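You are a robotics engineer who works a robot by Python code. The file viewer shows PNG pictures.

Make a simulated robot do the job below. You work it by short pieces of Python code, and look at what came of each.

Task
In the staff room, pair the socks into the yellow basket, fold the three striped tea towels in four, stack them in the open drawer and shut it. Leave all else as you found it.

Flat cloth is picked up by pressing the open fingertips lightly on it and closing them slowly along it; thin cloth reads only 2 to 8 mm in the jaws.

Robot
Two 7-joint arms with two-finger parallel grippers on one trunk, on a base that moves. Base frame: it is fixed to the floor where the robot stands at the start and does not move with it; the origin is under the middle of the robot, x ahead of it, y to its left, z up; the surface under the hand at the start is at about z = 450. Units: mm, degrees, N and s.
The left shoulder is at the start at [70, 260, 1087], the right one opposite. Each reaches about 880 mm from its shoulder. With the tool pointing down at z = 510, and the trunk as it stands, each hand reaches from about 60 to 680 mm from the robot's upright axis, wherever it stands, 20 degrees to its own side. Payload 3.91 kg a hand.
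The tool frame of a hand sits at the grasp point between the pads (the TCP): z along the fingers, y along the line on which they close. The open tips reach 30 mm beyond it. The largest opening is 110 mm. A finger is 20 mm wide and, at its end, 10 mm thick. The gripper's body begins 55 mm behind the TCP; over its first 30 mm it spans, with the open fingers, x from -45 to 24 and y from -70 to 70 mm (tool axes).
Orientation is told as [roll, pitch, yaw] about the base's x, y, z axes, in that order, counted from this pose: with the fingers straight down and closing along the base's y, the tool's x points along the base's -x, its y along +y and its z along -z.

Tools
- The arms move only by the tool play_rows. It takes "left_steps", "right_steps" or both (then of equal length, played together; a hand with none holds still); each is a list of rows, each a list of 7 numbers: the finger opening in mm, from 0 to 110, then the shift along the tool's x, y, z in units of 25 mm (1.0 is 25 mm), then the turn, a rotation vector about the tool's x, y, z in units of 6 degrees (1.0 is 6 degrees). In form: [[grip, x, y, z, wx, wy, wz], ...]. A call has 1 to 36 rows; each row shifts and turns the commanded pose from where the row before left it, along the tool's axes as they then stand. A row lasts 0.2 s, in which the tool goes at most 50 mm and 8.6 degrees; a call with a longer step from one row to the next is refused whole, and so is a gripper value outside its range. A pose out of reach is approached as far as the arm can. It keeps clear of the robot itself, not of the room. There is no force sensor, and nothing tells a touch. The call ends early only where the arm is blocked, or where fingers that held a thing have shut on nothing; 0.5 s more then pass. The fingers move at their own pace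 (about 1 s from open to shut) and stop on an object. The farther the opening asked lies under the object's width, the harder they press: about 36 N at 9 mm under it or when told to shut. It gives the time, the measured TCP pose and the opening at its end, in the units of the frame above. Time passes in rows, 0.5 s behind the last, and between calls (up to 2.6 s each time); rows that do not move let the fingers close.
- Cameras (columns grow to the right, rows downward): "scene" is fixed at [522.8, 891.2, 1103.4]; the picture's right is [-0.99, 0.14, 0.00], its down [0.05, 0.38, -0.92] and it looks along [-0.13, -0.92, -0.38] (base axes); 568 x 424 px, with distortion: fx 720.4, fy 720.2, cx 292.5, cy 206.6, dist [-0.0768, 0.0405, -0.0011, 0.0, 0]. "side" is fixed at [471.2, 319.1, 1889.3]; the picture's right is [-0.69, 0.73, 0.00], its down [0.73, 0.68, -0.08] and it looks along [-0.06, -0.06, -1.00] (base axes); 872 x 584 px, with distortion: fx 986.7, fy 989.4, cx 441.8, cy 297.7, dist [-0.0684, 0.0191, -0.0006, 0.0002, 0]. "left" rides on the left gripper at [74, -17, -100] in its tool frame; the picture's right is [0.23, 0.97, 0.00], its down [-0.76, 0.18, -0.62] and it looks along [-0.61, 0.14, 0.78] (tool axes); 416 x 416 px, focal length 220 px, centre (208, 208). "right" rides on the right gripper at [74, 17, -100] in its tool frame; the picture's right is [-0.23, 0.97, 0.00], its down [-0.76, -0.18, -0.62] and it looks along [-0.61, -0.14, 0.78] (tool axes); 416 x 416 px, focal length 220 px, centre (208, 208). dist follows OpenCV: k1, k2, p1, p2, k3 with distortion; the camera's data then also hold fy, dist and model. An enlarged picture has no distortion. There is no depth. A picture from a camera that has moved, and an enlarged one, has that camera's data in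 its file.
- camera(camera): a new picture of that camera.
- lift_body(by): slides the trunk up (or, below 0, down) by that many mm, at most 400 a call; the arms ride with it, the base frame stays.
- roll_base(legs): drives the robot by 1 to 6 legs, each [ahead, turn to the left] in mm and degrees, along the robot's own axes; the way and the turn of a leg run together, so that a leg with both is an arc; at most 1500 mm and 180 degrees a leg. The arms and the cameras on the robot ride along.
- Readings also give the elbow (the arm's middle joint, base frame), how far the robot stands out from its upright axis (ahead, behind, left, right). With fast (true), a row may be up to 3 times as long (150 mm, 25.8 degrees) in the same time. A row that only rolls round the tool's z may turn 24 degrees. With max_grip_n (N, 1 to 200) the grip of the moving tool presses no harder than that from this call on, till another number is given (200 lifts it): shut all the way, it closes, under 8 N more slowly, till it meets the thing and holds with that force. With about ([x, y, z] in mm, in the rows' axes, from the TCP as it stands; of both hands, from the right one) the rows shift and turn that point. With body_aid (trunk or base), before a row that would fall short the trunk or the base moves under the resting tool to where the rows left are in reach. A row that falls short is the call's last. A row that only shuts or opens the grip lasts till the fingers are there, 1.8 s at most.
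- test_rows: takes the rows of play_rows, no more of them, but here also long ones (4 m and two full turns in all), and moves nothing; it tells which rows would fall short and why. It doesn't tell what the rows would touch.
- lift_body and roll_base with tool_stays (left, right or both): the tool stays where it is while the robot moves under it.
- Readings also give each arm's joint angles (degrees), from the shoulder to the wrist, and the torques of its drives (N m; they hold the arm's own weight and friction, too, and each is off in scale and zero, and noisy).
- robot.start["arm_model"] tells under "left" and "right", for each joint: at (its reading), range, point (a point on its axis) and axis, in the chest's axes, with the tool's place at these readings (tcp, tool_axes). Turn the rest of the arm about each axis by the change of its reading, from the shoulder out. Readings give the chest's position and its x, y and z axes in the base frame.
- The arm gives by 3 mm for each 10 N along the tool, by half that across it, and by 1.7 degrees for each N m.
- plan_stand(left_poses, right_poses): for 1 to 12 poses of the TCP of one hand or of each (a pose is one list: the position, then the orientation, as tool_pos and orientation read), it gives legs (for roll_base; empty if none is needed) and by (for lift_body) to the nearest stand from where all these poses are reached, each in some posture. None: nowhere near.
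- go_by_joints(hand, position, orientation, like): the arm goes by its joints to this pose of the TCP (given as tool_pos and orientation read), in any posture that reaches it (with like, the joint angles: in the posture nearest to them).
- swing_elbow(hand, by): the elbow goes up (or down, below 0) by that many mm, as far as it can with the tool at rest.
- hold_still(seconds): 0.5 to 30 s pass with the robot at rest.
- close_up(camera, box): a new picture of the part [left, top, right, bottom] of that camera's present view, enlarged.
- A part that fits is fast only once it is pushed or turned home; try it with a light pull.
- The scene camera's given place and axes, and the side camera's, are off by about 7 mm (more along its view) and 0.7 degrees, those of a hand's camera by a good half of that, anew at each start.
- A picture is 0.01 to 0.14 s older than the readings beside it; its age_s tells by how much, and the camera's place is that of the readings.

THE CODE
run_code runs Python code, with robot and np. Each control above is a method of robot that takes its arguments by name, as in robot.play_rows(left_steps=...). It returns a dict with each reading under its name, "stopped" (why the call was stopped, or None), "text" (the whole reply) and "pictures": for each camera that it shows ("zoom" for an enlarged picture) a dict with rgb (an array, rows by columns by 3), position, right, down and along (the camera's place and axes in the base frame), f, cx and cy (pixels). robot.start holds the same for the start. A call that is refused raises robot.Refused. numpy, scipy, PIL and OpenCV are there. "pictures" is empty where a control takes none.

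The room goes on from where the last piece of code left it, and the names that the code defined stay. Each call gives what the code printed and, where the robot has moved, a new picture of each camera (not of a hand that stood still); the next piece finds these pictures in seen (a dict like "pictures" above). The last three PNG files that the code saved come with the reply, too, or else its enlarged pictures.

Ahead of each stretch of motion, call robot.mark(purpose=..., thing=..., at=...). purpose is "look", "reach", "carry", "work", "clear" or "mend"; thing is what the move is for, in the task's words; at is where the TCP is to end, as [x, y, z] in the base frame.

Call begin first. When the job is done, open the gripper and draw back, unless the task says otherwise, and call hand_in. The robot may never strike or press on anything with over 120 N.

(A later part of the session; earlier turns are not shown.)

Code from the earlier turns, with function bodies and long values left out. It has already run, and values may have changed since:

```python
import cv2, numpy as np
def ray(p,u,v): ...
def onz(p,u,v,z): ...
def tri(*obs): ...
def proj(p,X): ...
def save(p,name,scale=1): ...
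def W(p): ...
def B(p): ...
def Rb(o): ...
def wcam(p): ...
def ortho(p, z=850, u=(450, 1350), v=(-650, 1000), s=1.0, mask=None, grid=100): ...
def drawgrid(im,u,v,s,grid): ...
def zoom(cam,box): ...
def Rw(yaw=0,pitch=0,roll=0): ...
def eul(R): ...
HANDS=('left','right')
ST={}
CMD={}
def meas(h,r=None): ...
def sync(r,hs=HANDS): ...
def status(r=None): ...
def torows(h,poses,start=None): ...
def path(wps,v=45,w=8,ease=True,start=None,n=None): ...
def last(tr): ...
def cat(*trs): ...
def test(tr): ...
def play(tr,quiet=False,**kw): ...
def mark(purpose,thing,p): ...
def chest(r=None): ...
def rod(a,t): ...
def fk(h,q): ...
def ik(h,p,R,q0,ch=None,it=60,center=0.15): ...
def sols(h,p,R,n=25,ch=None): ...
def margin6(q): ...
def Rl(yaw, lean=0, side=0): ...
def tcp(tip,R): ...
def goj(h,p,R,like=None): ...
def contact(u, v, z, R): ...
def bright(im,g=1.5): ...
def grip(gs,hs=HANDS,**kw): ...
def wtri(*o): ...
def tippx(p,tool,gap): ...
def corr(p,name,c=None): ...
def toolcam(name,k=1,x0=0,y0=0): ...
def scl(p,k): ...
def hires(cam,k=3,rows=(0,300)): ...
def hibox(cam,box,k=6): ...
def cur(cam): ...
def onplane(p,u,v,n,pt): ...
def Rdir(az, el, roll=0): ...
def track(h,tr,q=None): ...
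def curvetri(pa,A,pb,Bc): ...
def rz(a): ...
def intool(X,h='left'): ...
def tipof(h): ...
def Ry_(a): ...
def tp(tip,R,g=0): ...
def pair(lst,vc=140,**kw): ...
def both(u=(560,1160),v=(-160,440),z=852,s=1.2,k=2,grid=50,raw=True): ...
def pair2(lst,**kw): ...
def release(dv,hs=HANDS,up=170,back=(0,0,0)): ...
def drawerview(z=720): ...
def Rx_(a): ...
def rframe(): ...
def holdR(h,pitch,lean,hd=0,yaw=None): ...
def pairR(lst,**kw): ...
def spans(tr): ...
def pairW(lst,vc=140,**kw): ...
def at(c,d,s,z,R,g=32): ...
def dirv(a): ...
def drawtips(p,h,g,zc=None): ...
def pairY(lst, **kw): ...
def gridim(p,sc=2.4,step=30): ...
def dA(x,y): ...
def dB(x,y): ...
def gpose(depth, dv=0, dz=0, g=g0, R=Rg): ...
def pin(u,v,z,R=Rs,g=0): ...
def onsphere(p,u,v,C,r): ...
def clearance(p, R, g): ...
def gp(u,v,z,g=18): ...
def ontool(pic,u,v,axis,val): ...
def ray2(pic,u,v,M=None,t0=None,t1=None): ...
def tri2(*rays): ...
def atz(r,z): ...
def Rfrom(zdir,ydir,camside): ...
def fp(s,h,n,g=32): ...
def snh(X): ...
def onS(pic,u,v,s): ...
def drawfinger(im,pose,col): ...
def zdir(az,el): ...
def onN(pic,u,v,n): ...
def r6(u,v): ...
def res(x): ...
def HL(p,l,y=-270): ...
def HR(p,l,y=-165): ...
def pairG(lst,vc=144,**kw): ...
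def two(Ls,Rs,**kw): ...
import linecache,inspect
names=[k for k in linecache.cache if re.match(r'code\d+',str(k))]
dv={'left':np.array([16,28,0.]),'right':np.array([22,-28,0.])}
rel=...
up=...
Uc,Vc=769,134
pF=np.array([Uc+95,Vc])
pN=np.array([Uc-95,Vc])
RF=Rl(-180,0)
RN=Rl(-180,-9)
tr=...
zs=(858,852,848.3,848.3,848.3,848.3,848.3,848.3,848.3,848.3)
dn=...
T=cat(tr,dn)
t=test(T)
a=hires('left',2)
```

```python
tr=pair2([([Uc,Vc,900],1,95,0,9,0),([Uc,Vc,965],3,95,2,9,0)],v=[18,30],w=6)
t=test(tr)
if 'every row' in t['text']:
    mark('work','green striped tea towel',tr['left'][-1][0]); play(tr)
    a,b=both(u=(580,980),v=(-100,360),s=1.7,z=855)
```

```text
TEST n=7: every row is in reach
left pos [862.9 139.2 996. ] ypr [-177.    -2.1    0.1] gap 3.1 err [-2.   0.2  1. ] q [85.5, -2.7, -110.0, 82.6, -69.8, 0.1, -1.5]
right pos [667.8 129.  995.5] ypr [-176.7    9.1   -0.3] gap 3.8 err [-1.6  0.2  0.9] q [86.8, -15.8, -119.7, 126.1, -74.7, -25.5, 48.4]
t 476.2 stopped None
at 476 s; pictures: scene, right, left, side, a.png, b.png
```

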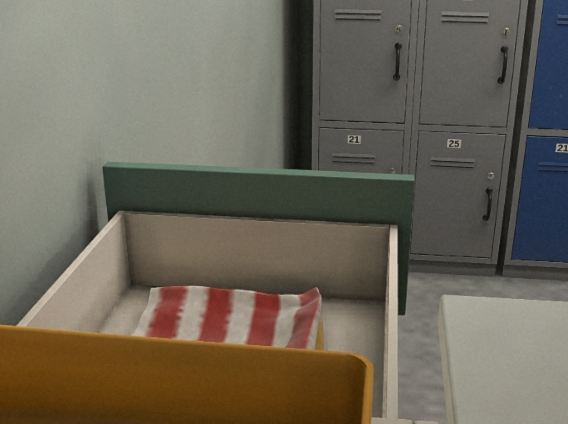

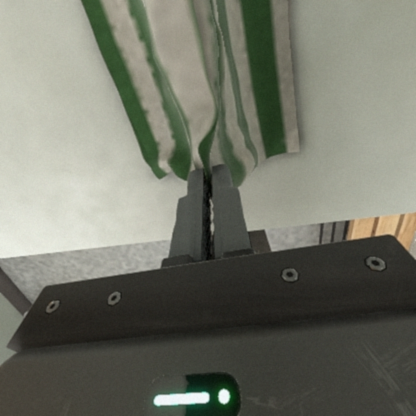

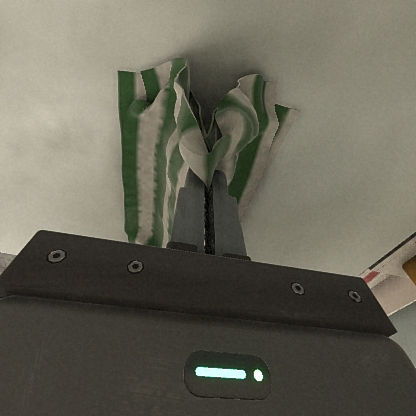

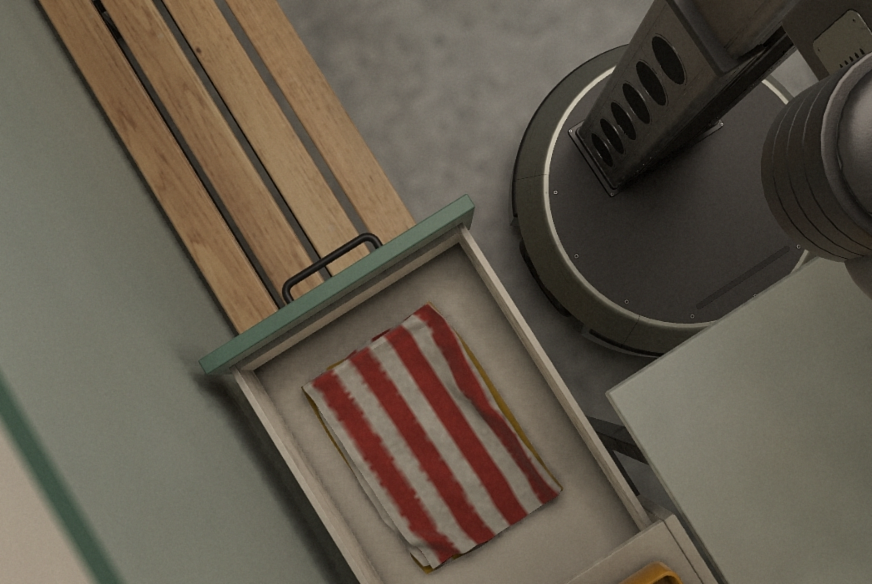

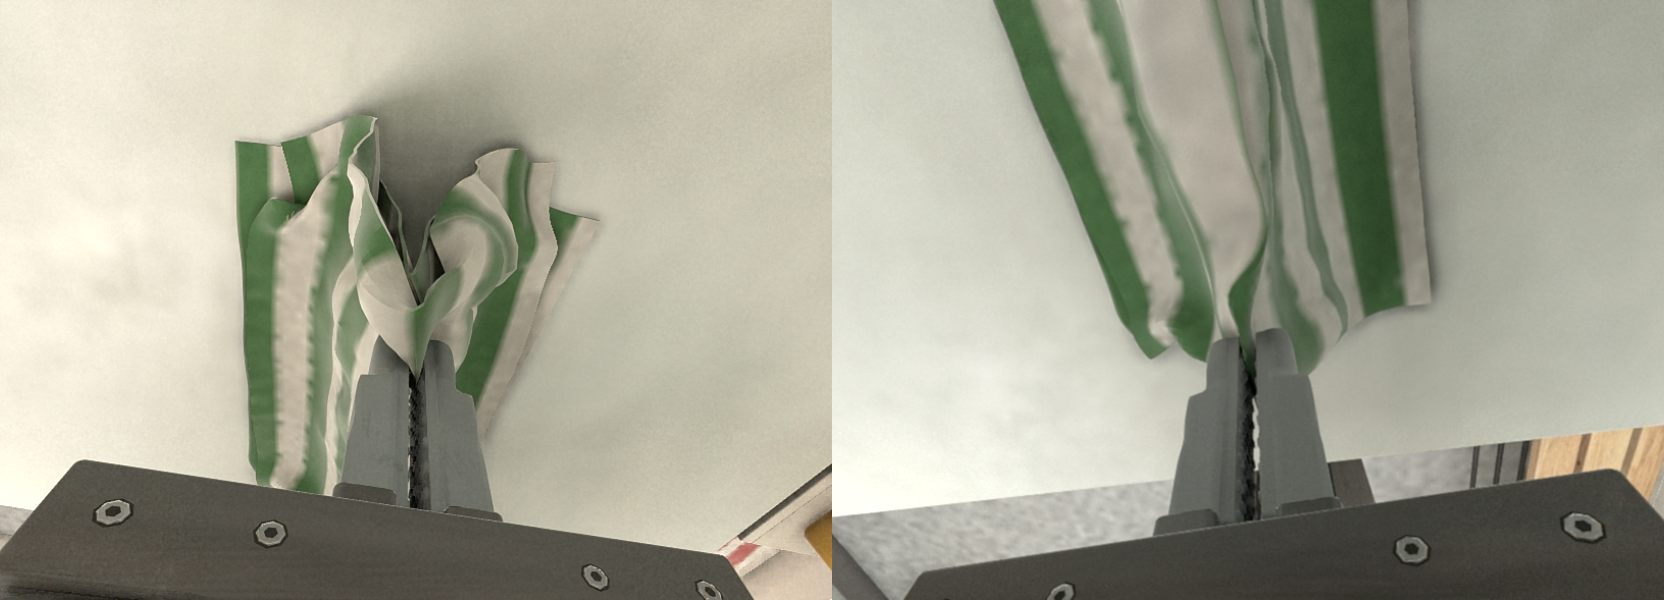

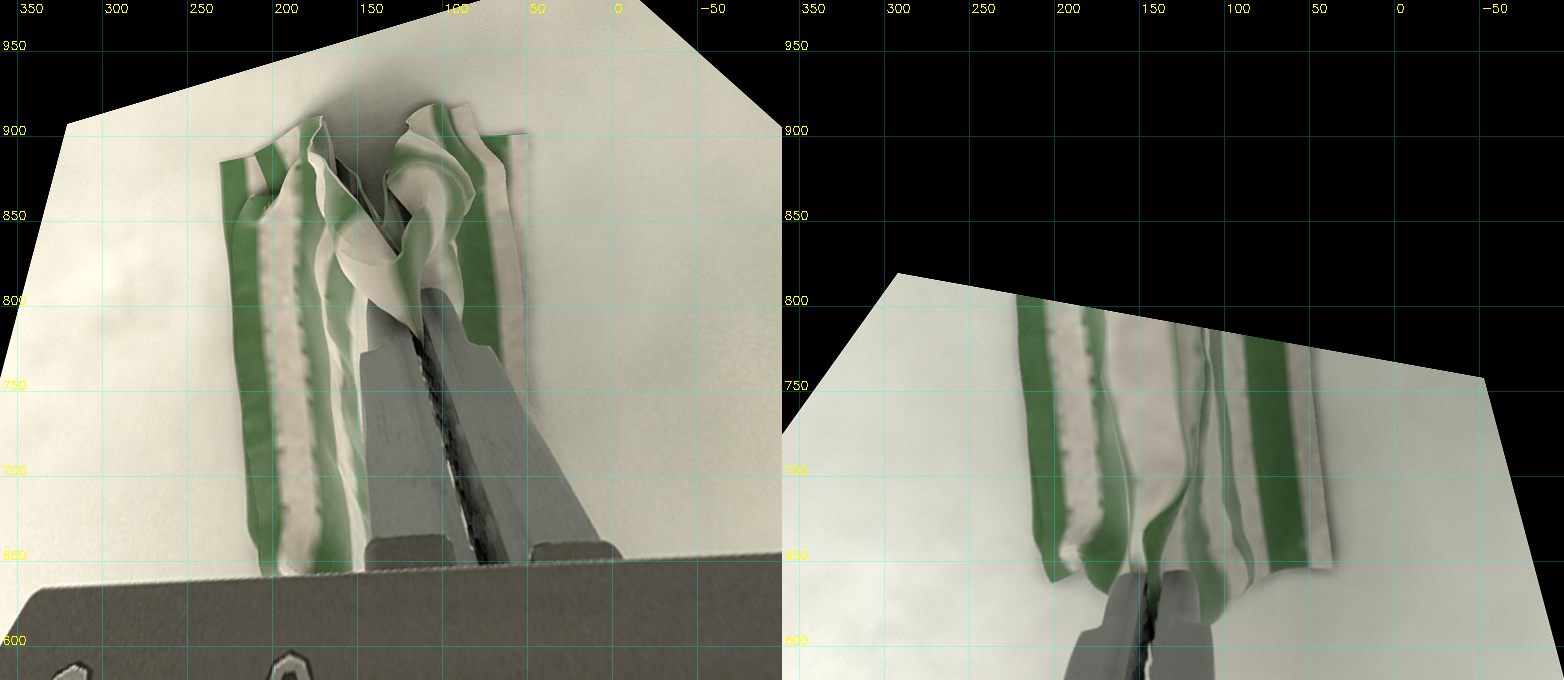

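```python
tr=pair2([([Uc+6,Vc+2,1020],6,95,4,9,0),([Uc+20,Vc+6,1075],20,95,8,10,0),([825,155,1095],50,95,10,10,-4),([835,165,1100],83,95,8,10,-10)],v=[26,26,30,30],w=6.5)
t=test(tr)
if 'every row' in t['text']:
    mark('carry','green striped tea towel',tr['left'][-1][0]); play(tr)
    a=hires('left',2); b=hires('right',2); save(np.hstack([a['rgb'],b['rgb']]),'a.png')
```

```text
TEST n=16: every row is in reach
left pos [ 840.5  263.8 1129.5] ypr [-98.5  -8.1   9.6] gap 3.1 err [-1.4 -0.3  0.2] q [99.2, 25.3, -102.2, 122.5, -70.3, -6.7, 88.2]
right pos [ 816.7   67.1 1129.5] ypr [-94.6  10.1  10.1] gap 3.8 err [-0.9  1.   0.4] q [105.4, 14.6, -110.0, 125.8, -63.5, -10.4, -65.4]
t 480.2 stopped None
at 481 s; pictures: scene, right, left, side, a.png
```

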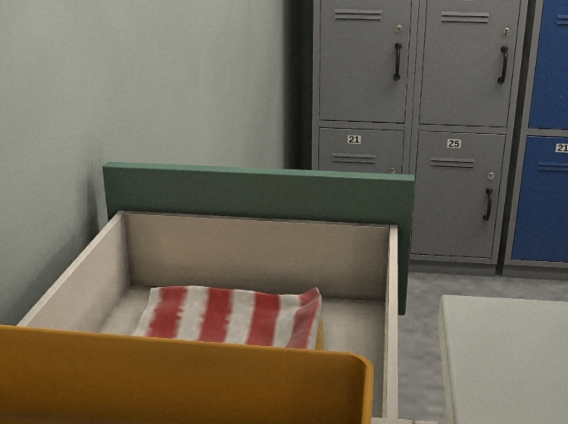

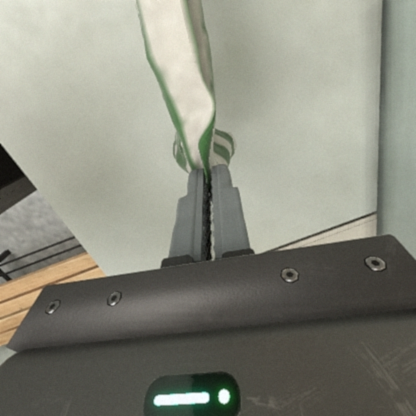

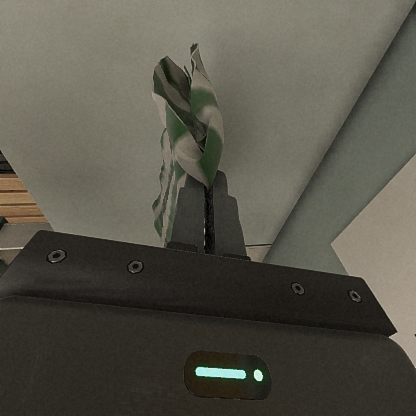

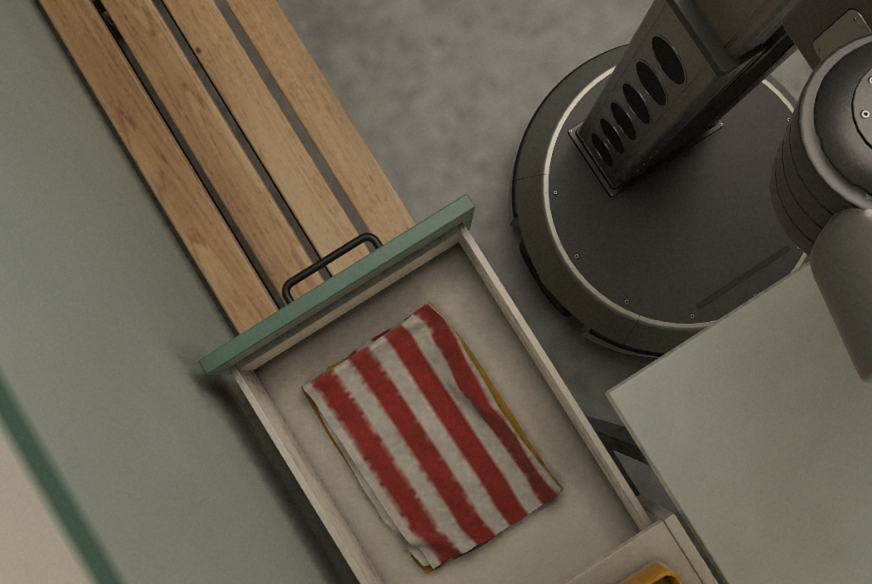

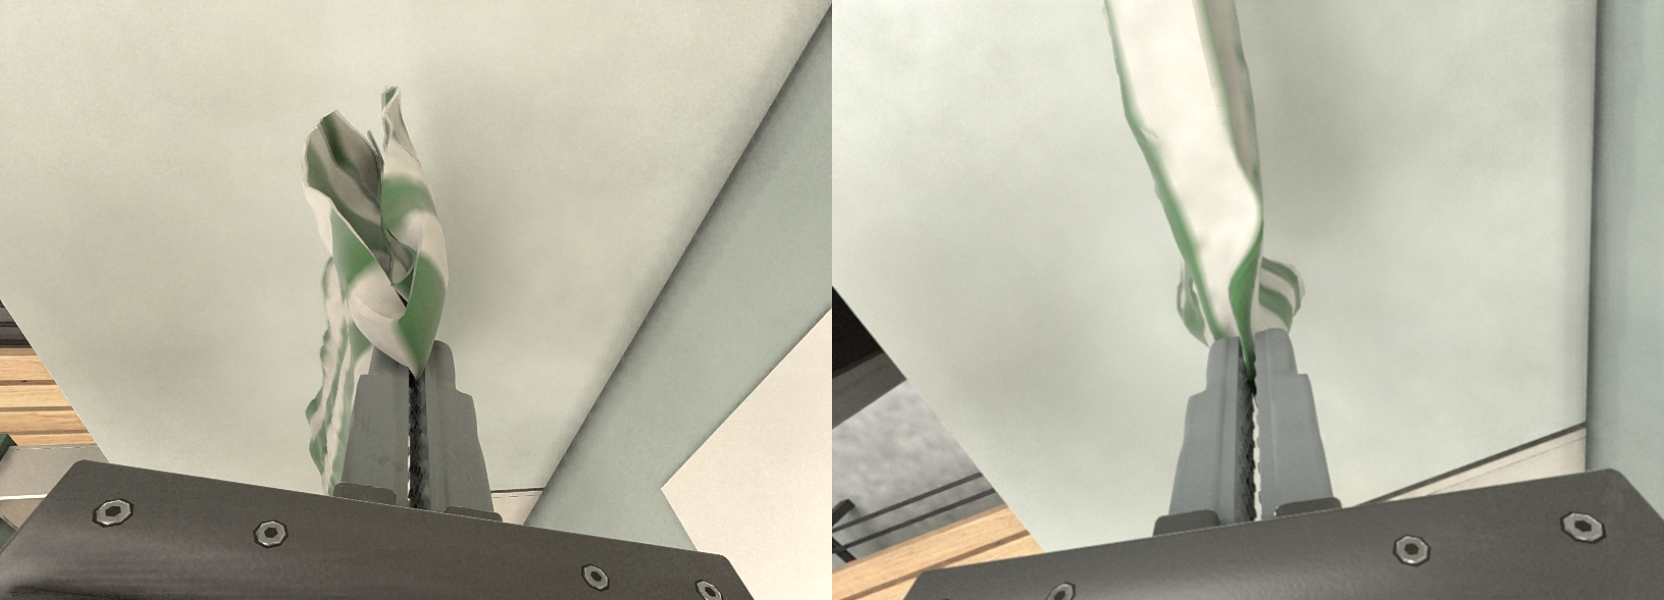

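```python
mark('carry','green striped tea towel',[555,-305,1130])
r=robot.roll_base(legs=[[0,-83]]); ST['r']=r; sync(r); status(); print(rframe(), tipof('left'),tipof('right'))
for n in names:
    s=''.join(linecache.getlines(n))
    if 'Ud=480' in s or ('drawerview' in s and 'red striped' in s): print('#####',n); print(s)
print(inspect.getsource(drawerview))
```

```text
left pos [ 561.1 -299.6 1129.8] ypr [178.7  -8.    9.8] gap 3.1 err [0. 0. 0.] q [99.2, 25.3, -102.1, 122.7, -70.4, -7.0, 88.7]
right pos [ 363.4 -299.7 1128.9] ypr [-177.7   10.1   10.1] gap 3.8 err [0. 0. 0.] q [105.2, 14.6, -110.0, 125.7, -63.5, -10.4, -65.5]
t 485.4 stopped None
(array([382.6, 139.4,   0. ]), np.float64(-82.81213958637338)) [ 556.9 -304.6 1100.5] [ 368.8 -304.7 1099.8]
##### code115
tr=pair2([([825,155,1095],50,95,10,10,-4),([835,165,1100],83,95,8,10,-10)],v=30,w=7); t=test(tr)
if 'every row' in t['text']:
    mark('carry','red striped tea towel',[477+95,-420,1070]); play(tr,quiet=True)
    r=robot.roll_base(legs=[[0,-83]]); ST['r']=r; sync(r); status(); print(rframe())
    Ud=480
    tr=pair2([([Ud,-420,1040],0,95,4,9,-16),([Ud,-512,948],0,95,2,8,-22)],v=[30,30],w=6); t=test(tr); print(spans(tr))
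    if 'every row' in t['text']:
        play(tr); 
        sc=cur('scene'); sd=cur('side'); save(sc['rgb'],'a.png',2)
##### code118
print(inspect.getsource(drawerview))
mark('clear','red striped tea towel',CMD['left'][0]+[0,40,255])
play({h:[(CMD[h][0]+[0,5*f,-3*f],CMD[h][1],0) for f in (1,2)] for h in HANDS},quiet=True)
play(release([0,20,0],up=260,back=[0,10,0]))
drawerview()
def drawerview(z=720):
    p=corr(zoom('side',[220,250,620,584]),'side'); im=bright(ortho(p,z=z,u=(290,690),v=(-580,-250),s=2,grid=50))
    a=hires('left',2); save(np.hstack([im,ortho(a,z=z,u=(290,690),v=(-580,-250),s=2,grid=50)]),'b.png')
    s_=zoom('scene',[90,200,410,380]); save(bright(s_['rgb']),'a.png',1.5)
at 485 s; pictures: scene, right, left, side
```

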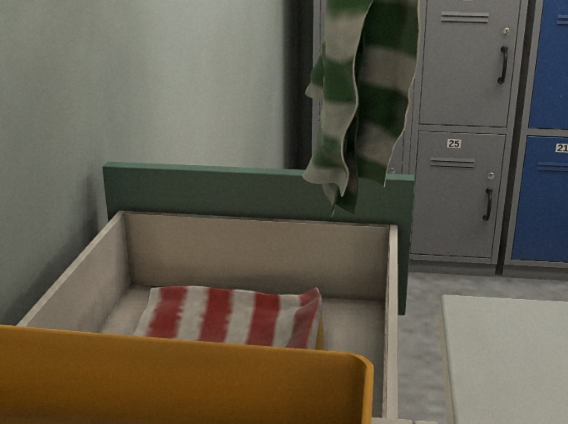

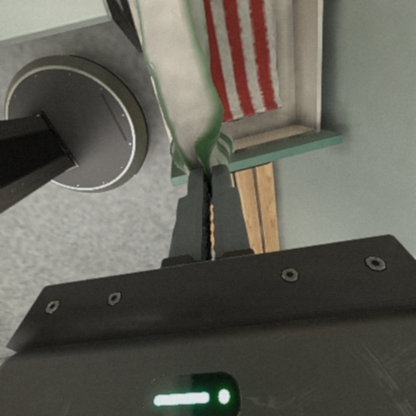

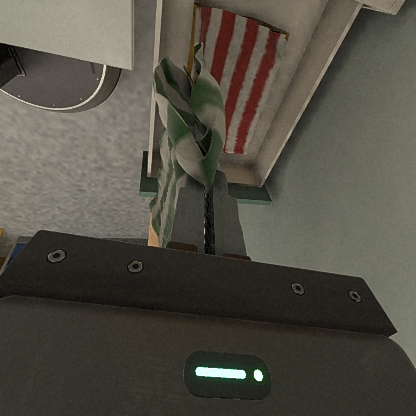

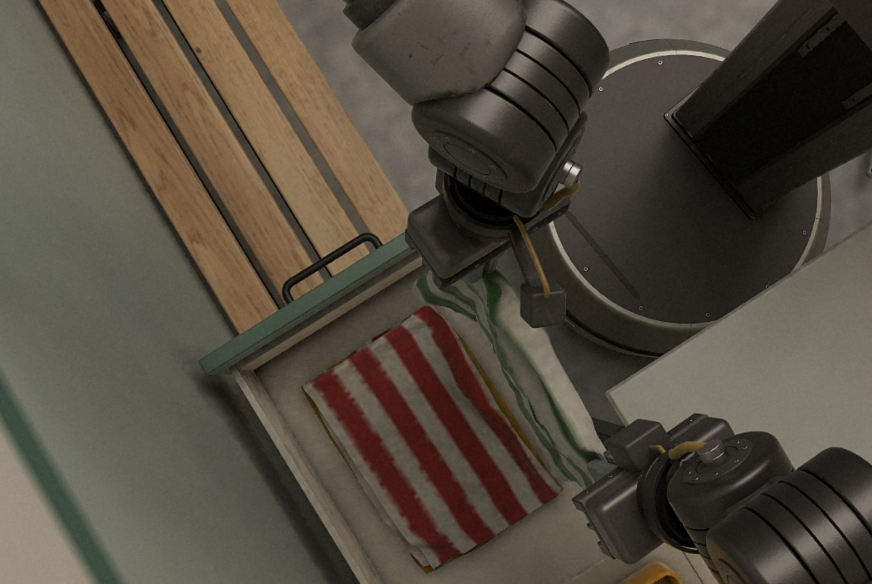

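```python
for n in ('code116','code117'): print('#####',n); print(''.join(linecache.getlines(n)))
s_=zoom('scene',[250,0,470,230]); save(bright(s_['rgb']),'a.png')
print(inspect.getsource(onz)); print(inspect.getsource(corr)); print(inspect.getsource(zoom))
```

```text
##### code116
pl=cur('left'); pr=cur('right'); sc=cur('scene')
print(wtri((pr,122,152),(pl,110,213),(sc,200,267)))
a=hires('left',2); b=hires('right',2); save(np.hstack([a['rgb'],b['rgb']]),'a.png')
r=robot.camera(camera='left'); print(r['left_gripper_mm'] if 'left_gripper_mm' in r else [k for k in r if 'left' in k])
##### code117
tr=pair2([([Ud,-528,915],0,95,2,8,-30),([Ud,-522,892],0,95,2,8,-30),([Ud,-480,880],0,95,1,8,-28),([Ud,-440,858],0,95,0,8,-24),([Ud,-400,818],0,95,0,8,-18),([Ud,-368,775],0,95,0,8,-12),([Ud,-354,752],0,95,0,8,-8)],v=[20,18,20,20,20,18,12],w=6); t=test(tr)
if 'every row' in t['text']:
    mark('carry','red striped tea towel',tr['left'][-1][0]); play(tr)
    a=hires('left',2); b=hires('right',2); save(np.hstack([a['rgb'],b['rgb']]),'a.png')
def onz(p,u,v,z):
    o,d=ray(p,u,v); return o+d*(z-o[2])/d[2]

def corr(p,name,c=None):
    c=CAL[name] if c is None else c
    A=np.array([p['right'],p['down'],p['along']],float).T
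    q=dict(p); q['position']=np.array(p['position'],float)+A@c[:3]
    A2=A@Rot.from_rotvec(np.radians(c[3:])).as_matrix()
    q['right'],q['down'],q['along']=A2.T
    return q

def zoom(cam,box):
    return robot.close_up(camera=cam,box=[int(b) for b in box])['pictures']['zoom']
at 486 s; pictures: a.png
```

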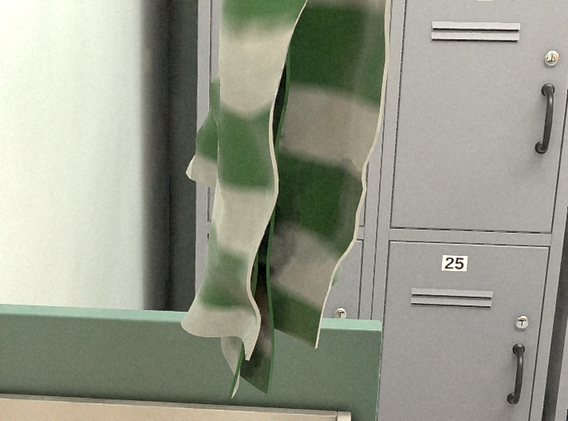

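```python
p=corr(s_,'scene')
def onU(p,u,v,U):
    o,d=ray(p,u,v); o2=W(o); d2=W(o+d)-o2; return o2+d2*(U-o2[0])/d2[0]
for px,U in (((233,397),595),((268,393),595),((250,361),610),((318,348),605),((187,177),335)):
    print(px,onU(p,*px,U))
# red stack top
drawerview(725)
```

```text
(233, 397) [ 595.  -310.8  932.6]
(268, 393) [ 595.  -299.2  934.5]
(250, 361) [ 610.  -304.6  951.6]
(318, 348) [ 605.  -283.4  954.9]
(187, 177) [ 335.  -353.6  943.5]
at 486 s; pictures: b.png, a.png
```

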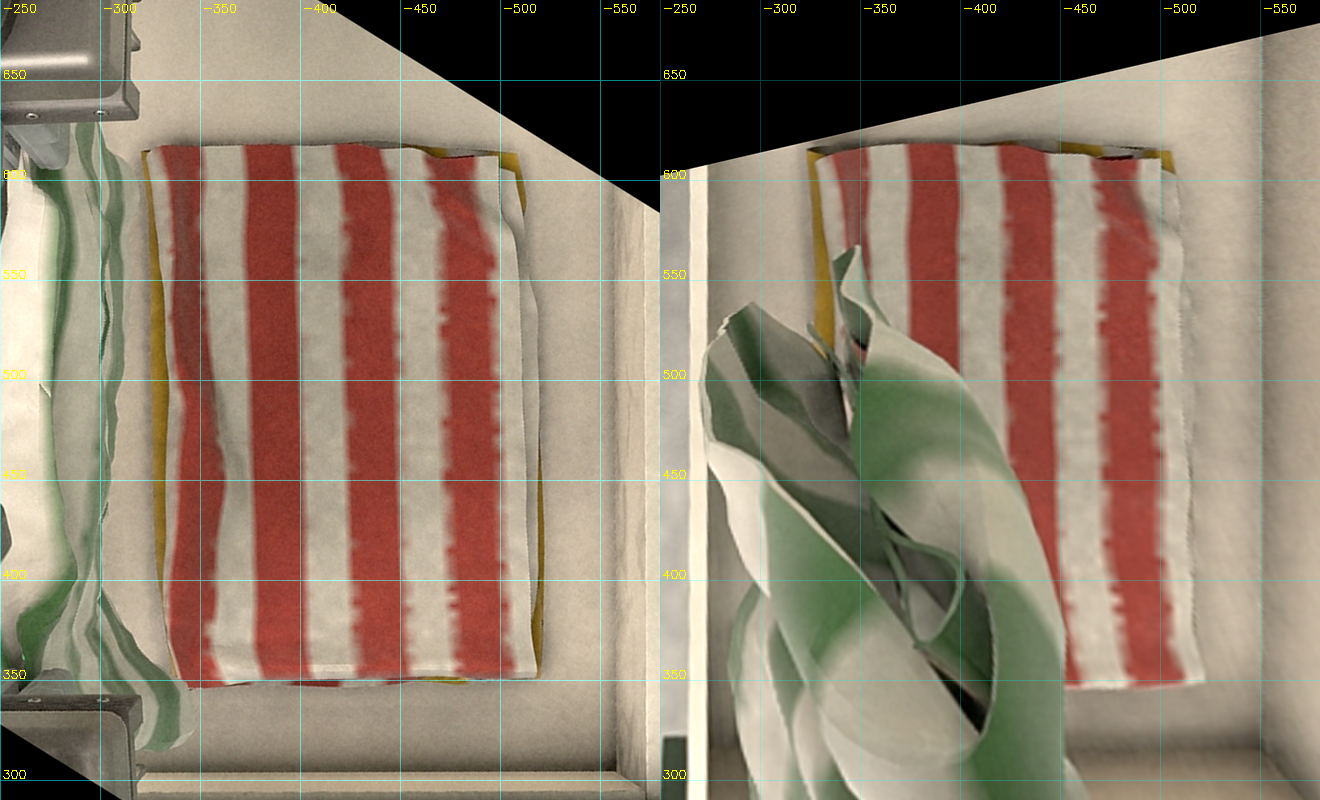

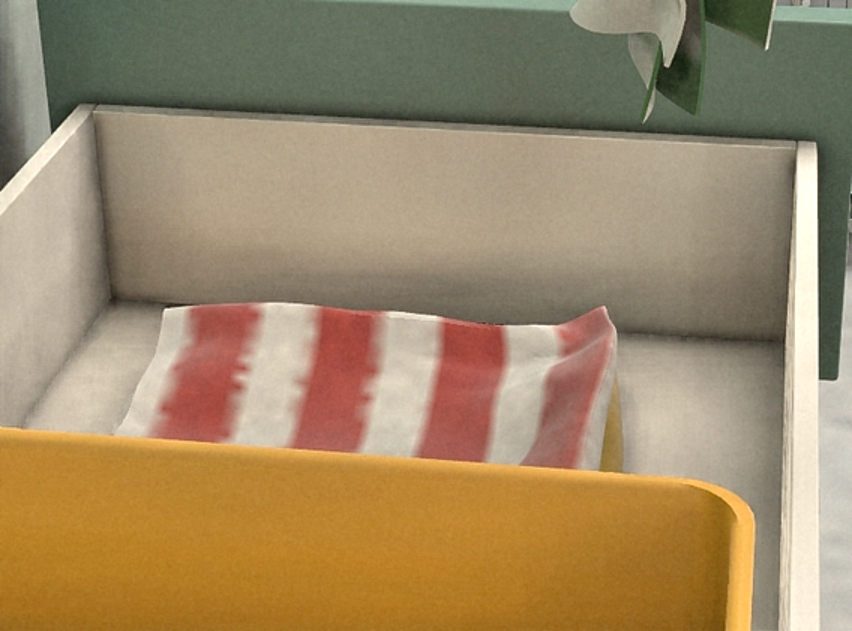

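```python
Ud=478
tr=pair2([([Ud,-420,1040],0,95,4,9,-16),([Ud,-510,956],0,95,2,8,-24),([Ud,-528,922],0,95,2,8,-30),([Ud,-522,899],0,95,2,8,-30),([Ud,-480,885],0,95,1,8,-28),([Ud,-440,863],0,95,0,8,-24),([Ud,-400,824],0,95,0,8,-18),([Ud,-372,786],0,95,0,8,-12)],v=[30,28,20,18,20,20,20,16],w=6); t=test(tr)
if 'every row' in t['text']:
    mark('carry','green striped tea towel',tr['left'][-1][0]); play(tr)
    a=hires('left',2); b=hires('right',2); save(np.hstack([a['rgb'],b['rgb']]),'a.png')
    save(np.hstack([ortho(x,z=738,u=(290,690),v=(-580,-250),s=2,grid=50) for x in (a,b)]),'b.png')
```

```text
TEST n=23: every row is in reach
left pos [ 573.4 -365.3  815.5] ypr [179.9  -0.2  12. ] gap 3.1 err [0.4 0.5 0.2] q [66.1, 11.9, -117.0, 71.9, -45.1, -22.4, 51.7]
right pos [ 379.1 -365.2  815.2] ypr [-178.4    7.6   12.2] gap 3.8 err [0.3 0.6 0.1] q [68.7, 5.7, -125.7, 75.5, -38.0, -22.1, -104.5]
t 491.0 stopped None
at 491 s; pictures: scene, right, left, side, a.png, b.png
```

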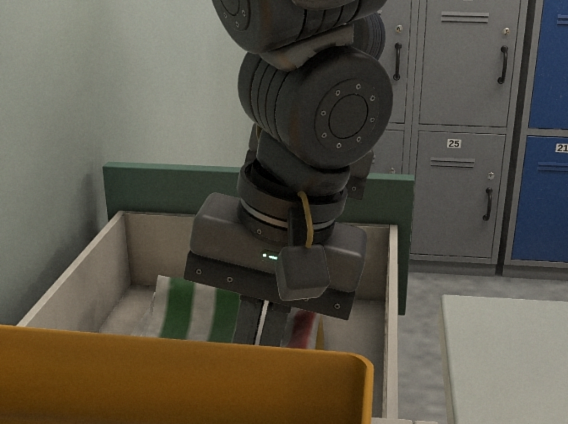

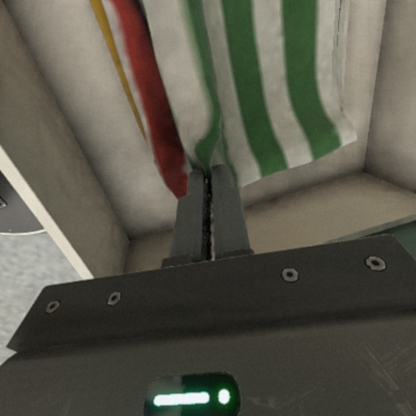

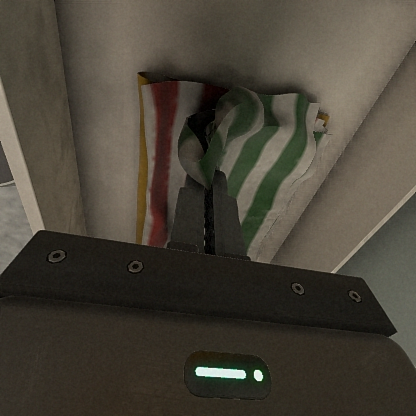

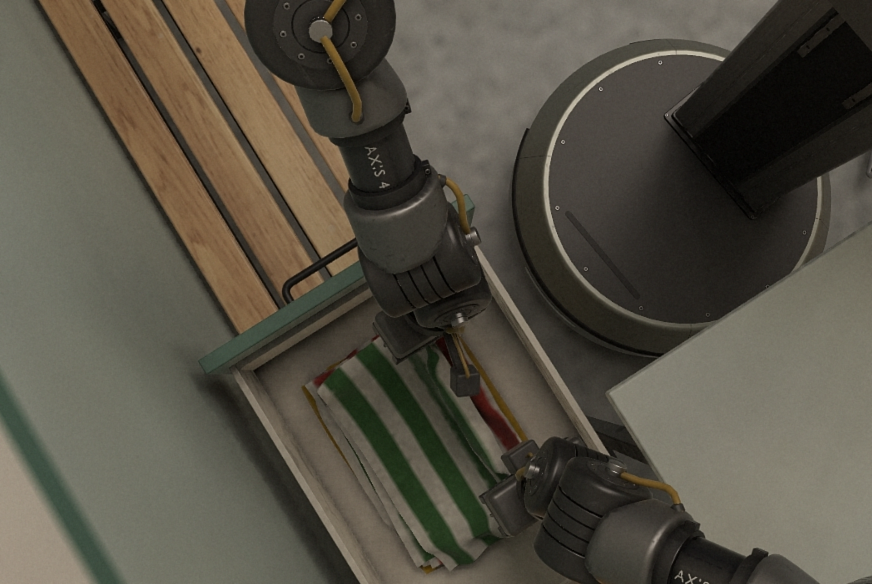

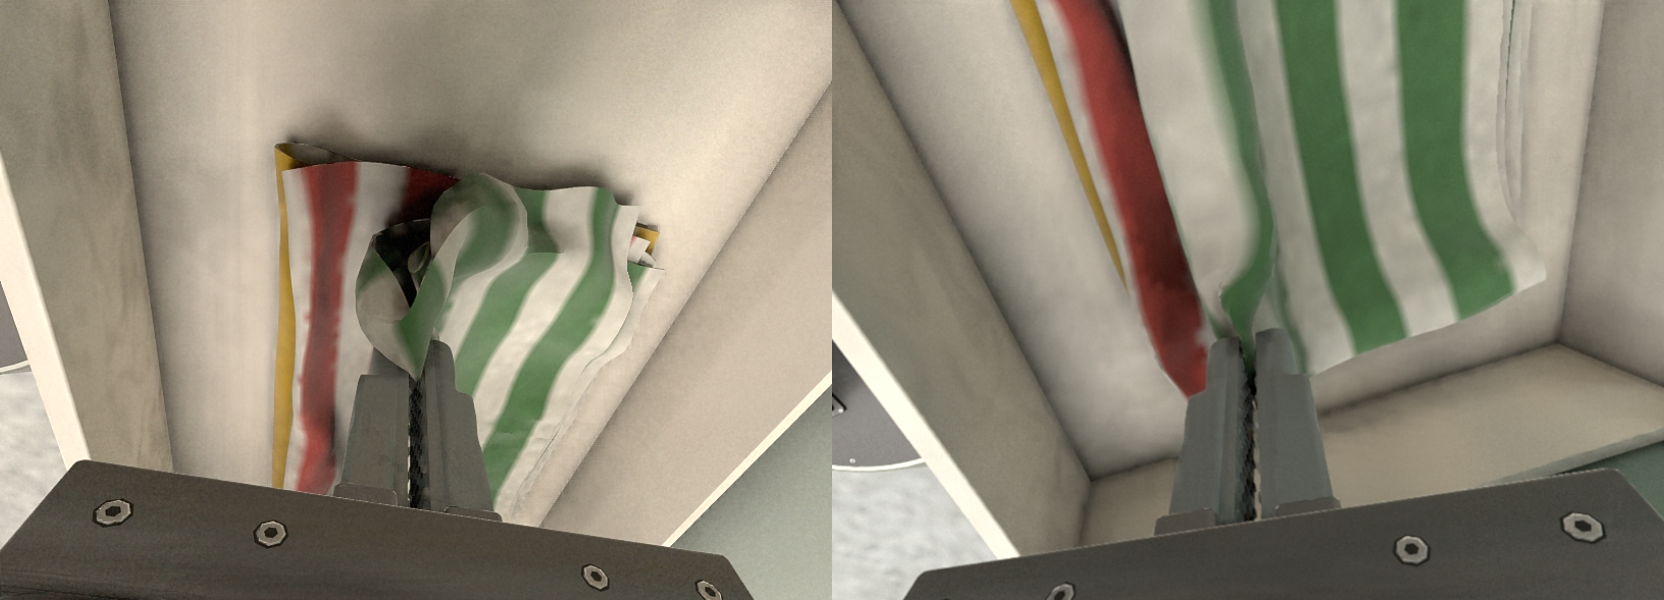

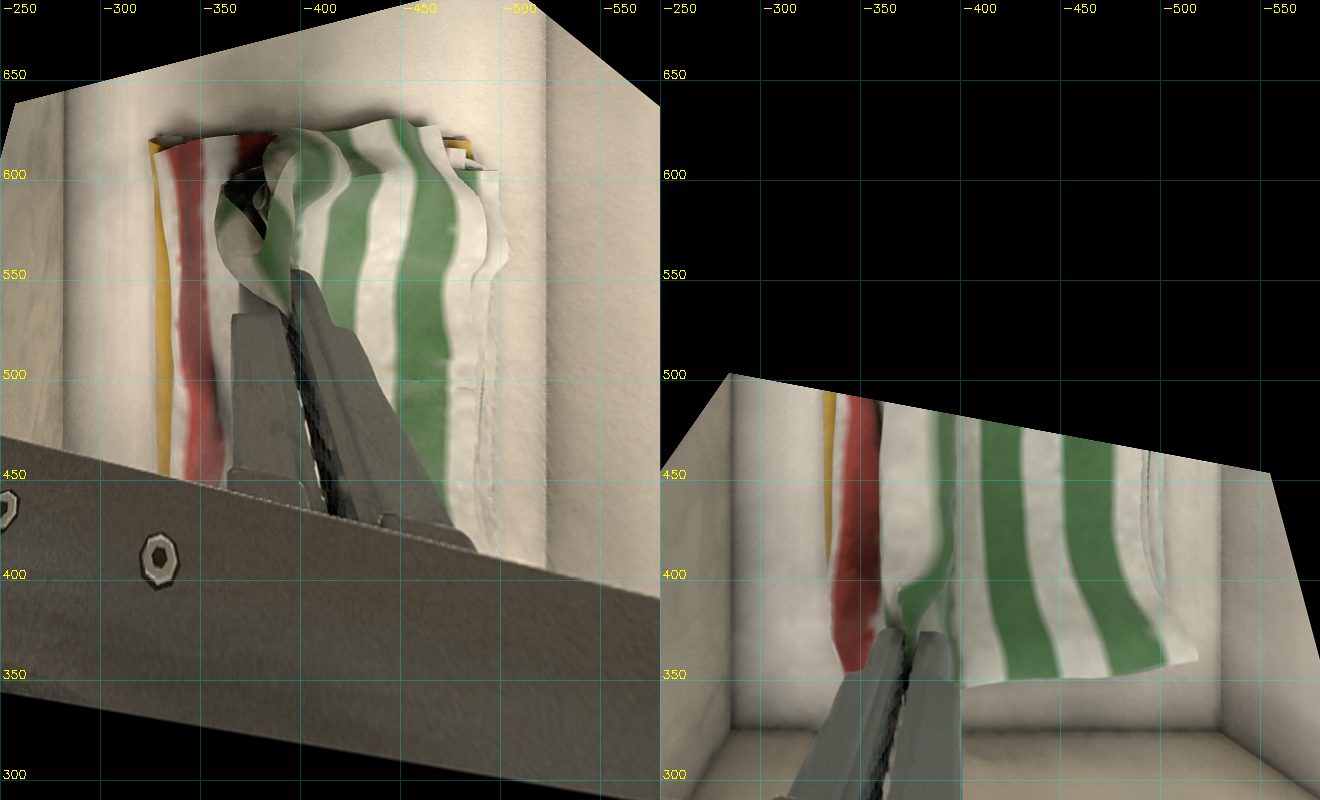

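```python
tr=pair2([([Ud,-356,763],0,95,0,8,-9),([Ud,-346,752],0,95,0,8,-6)],v=[13,8],w=6); t=test(tr)
if 'every row' in t['text']:
    mark('carry','green striped tea towel',tr['left'][-1][0]); play(tr)
    a=hires('left',2); b=hires('right',2); save(np.hstack([a['rgb'],b['rgb']]),'a.png')
    save(np.hstack([ortho(x,z=738,u=(290,690),v=(-580,-250),s=2,grid=50) for x in (a,b)]),'b.png')
```

```text
TEST n=5: every row is in reach
left pos [ 572.9 -343.   782.1] ypr [180.   -0.3   5.8] gap 3.1 err [-0.1 -0.1  0.3] q [62.9, 9.2, -118.5, 64.7, -45.6, -15.7, 50.0]
right pos [ 378.5 -342.9  781.4] ypr [-179.1    8.     6.1] gap 3.8 err [-0.3  0.  -0.1] q [64.5, 4.4, -126.0, 69.1, -36.9, -15.2, -107.0]
t 493.1 stopped None
at 493 s; pictures: scene, right, left, side, a.png, b.png
```

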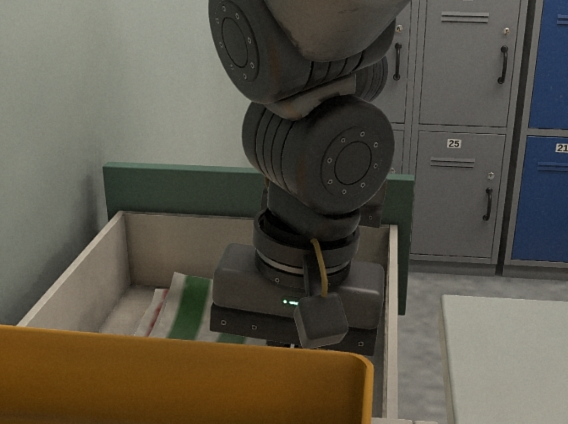

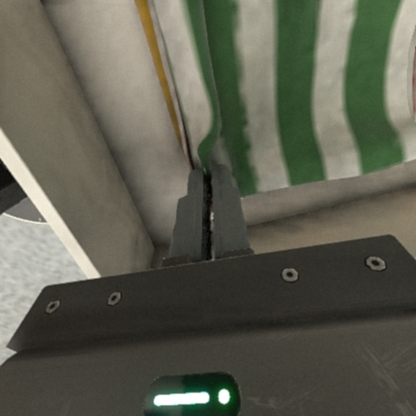

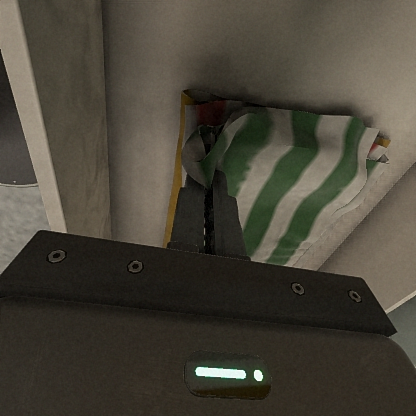

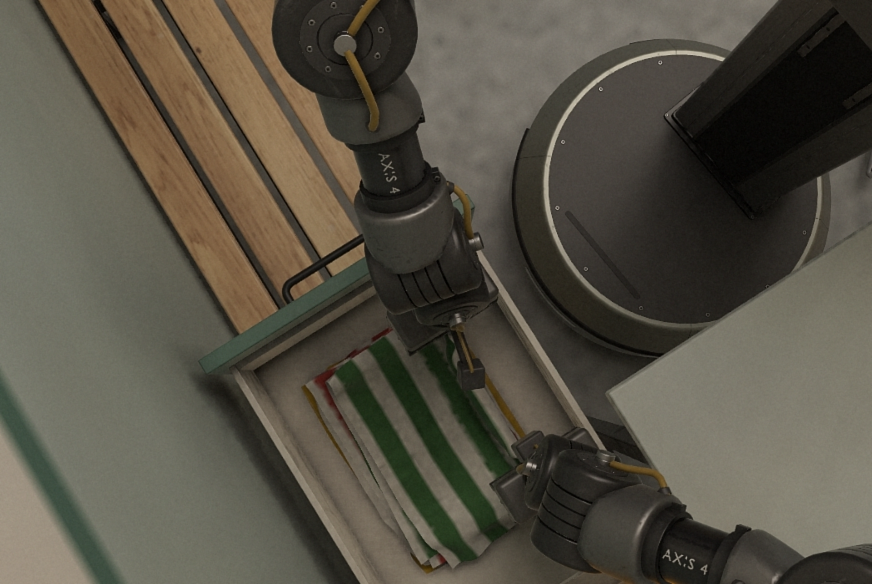

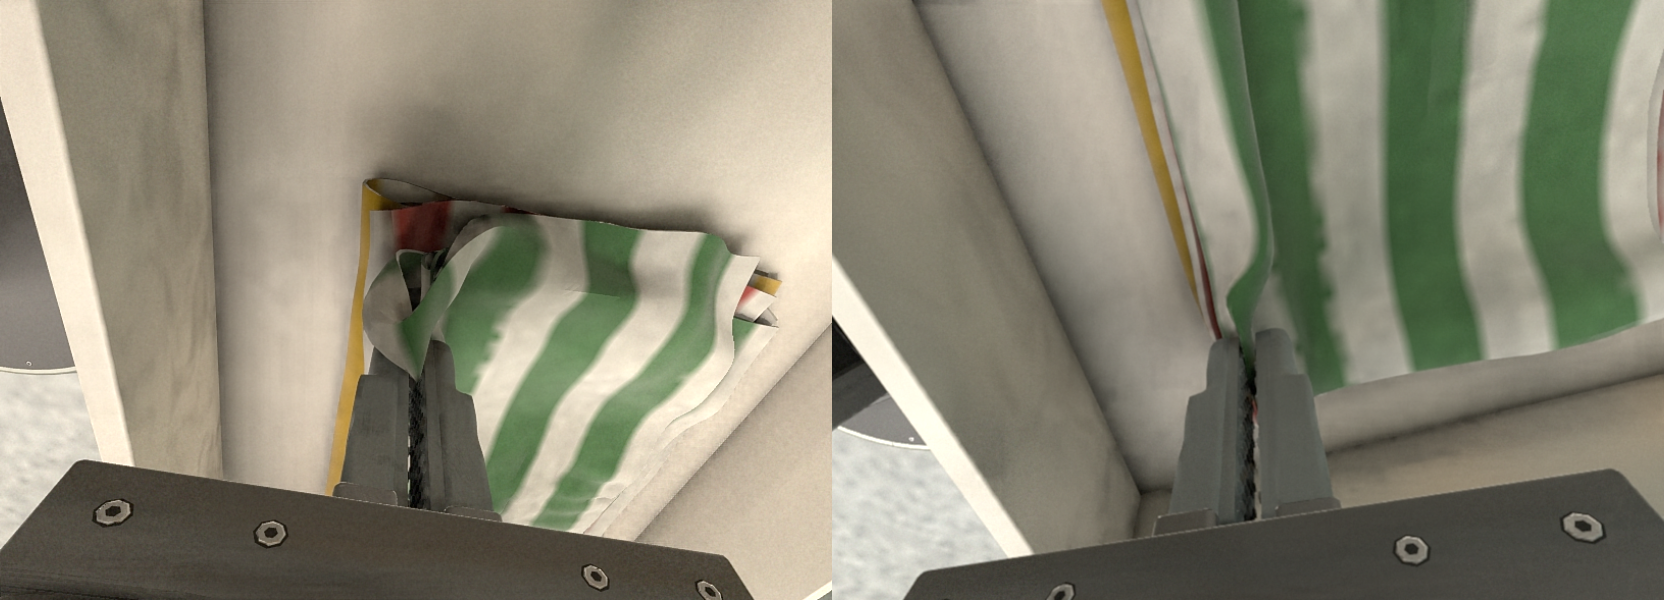

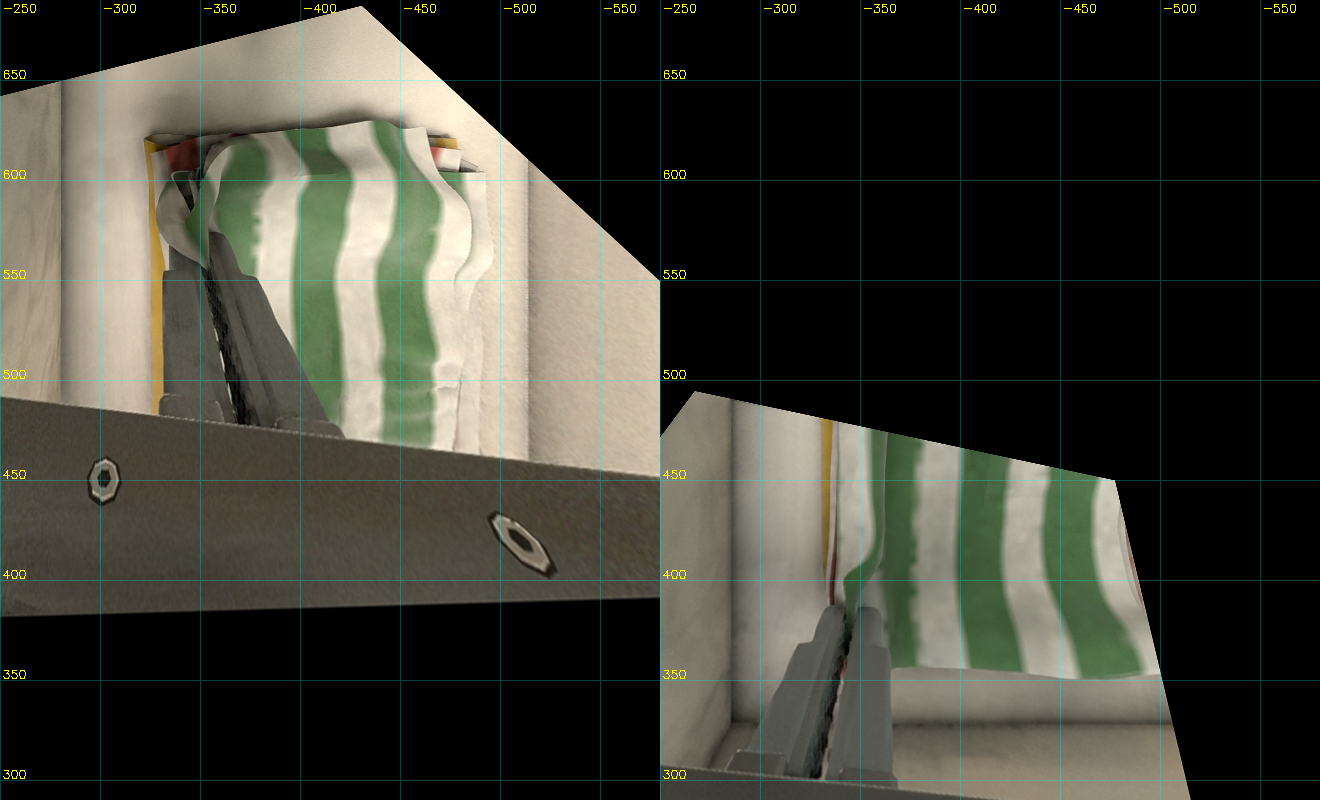

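```python
dvv=np.array([0,17,0.])
rel={h:[(CMD[h][0]+dvv*f+[0,0,dz],CMD[h][1],g) for f,dz,g in ((0.05,0,14),(0.2,0,24),(0.5,0,30),(0.8,0,30),(1,1,30))] for h in HANDS}
up=path({'left':[(rel['left'][-1][0]+[0,-2,55],None,30),(rel['left'][-1][0]+[0,0,150],None,36),(np.array([590,-290,1120.]),None,40)],
         'right':[(rel['right'][-1][0]+[0,0,55],None,30),(rel['right'][-1][0]+[-8,0,140],None,36),(np.array([250,-350,1000.]),None,40)]},v=[20,35,42],start=last(rel))
T=cat(rel,up); t=test(T)
if 'every row' in t['text']:
    mark('clear','green striped tea towel',up['right'][-1][0]); play(T); drawerview(735)
```

```text
TEST n=17: every row is in reach
left pos [ 591.  -289.5 1120.2] ypr [179.9   0.1   6. ] gap 40.2 err [1.  0.5 0.2] q [104.0, 22.2, -110.3, 122.1, -70.8, -2.8, 90.8]
right pos [ 249.8 -349.9 1000. ] ypr [-179.2    8.2    5.8] gap 39.9 err [-0.2  0.1 -0. ] q [90.3, 31.4, -118.9, 112.8, -54.1, -15.5, -96.4]
t 501.9 stopped None
at 502 s; pictures: scene, right, left, side, b.png, a.png
```

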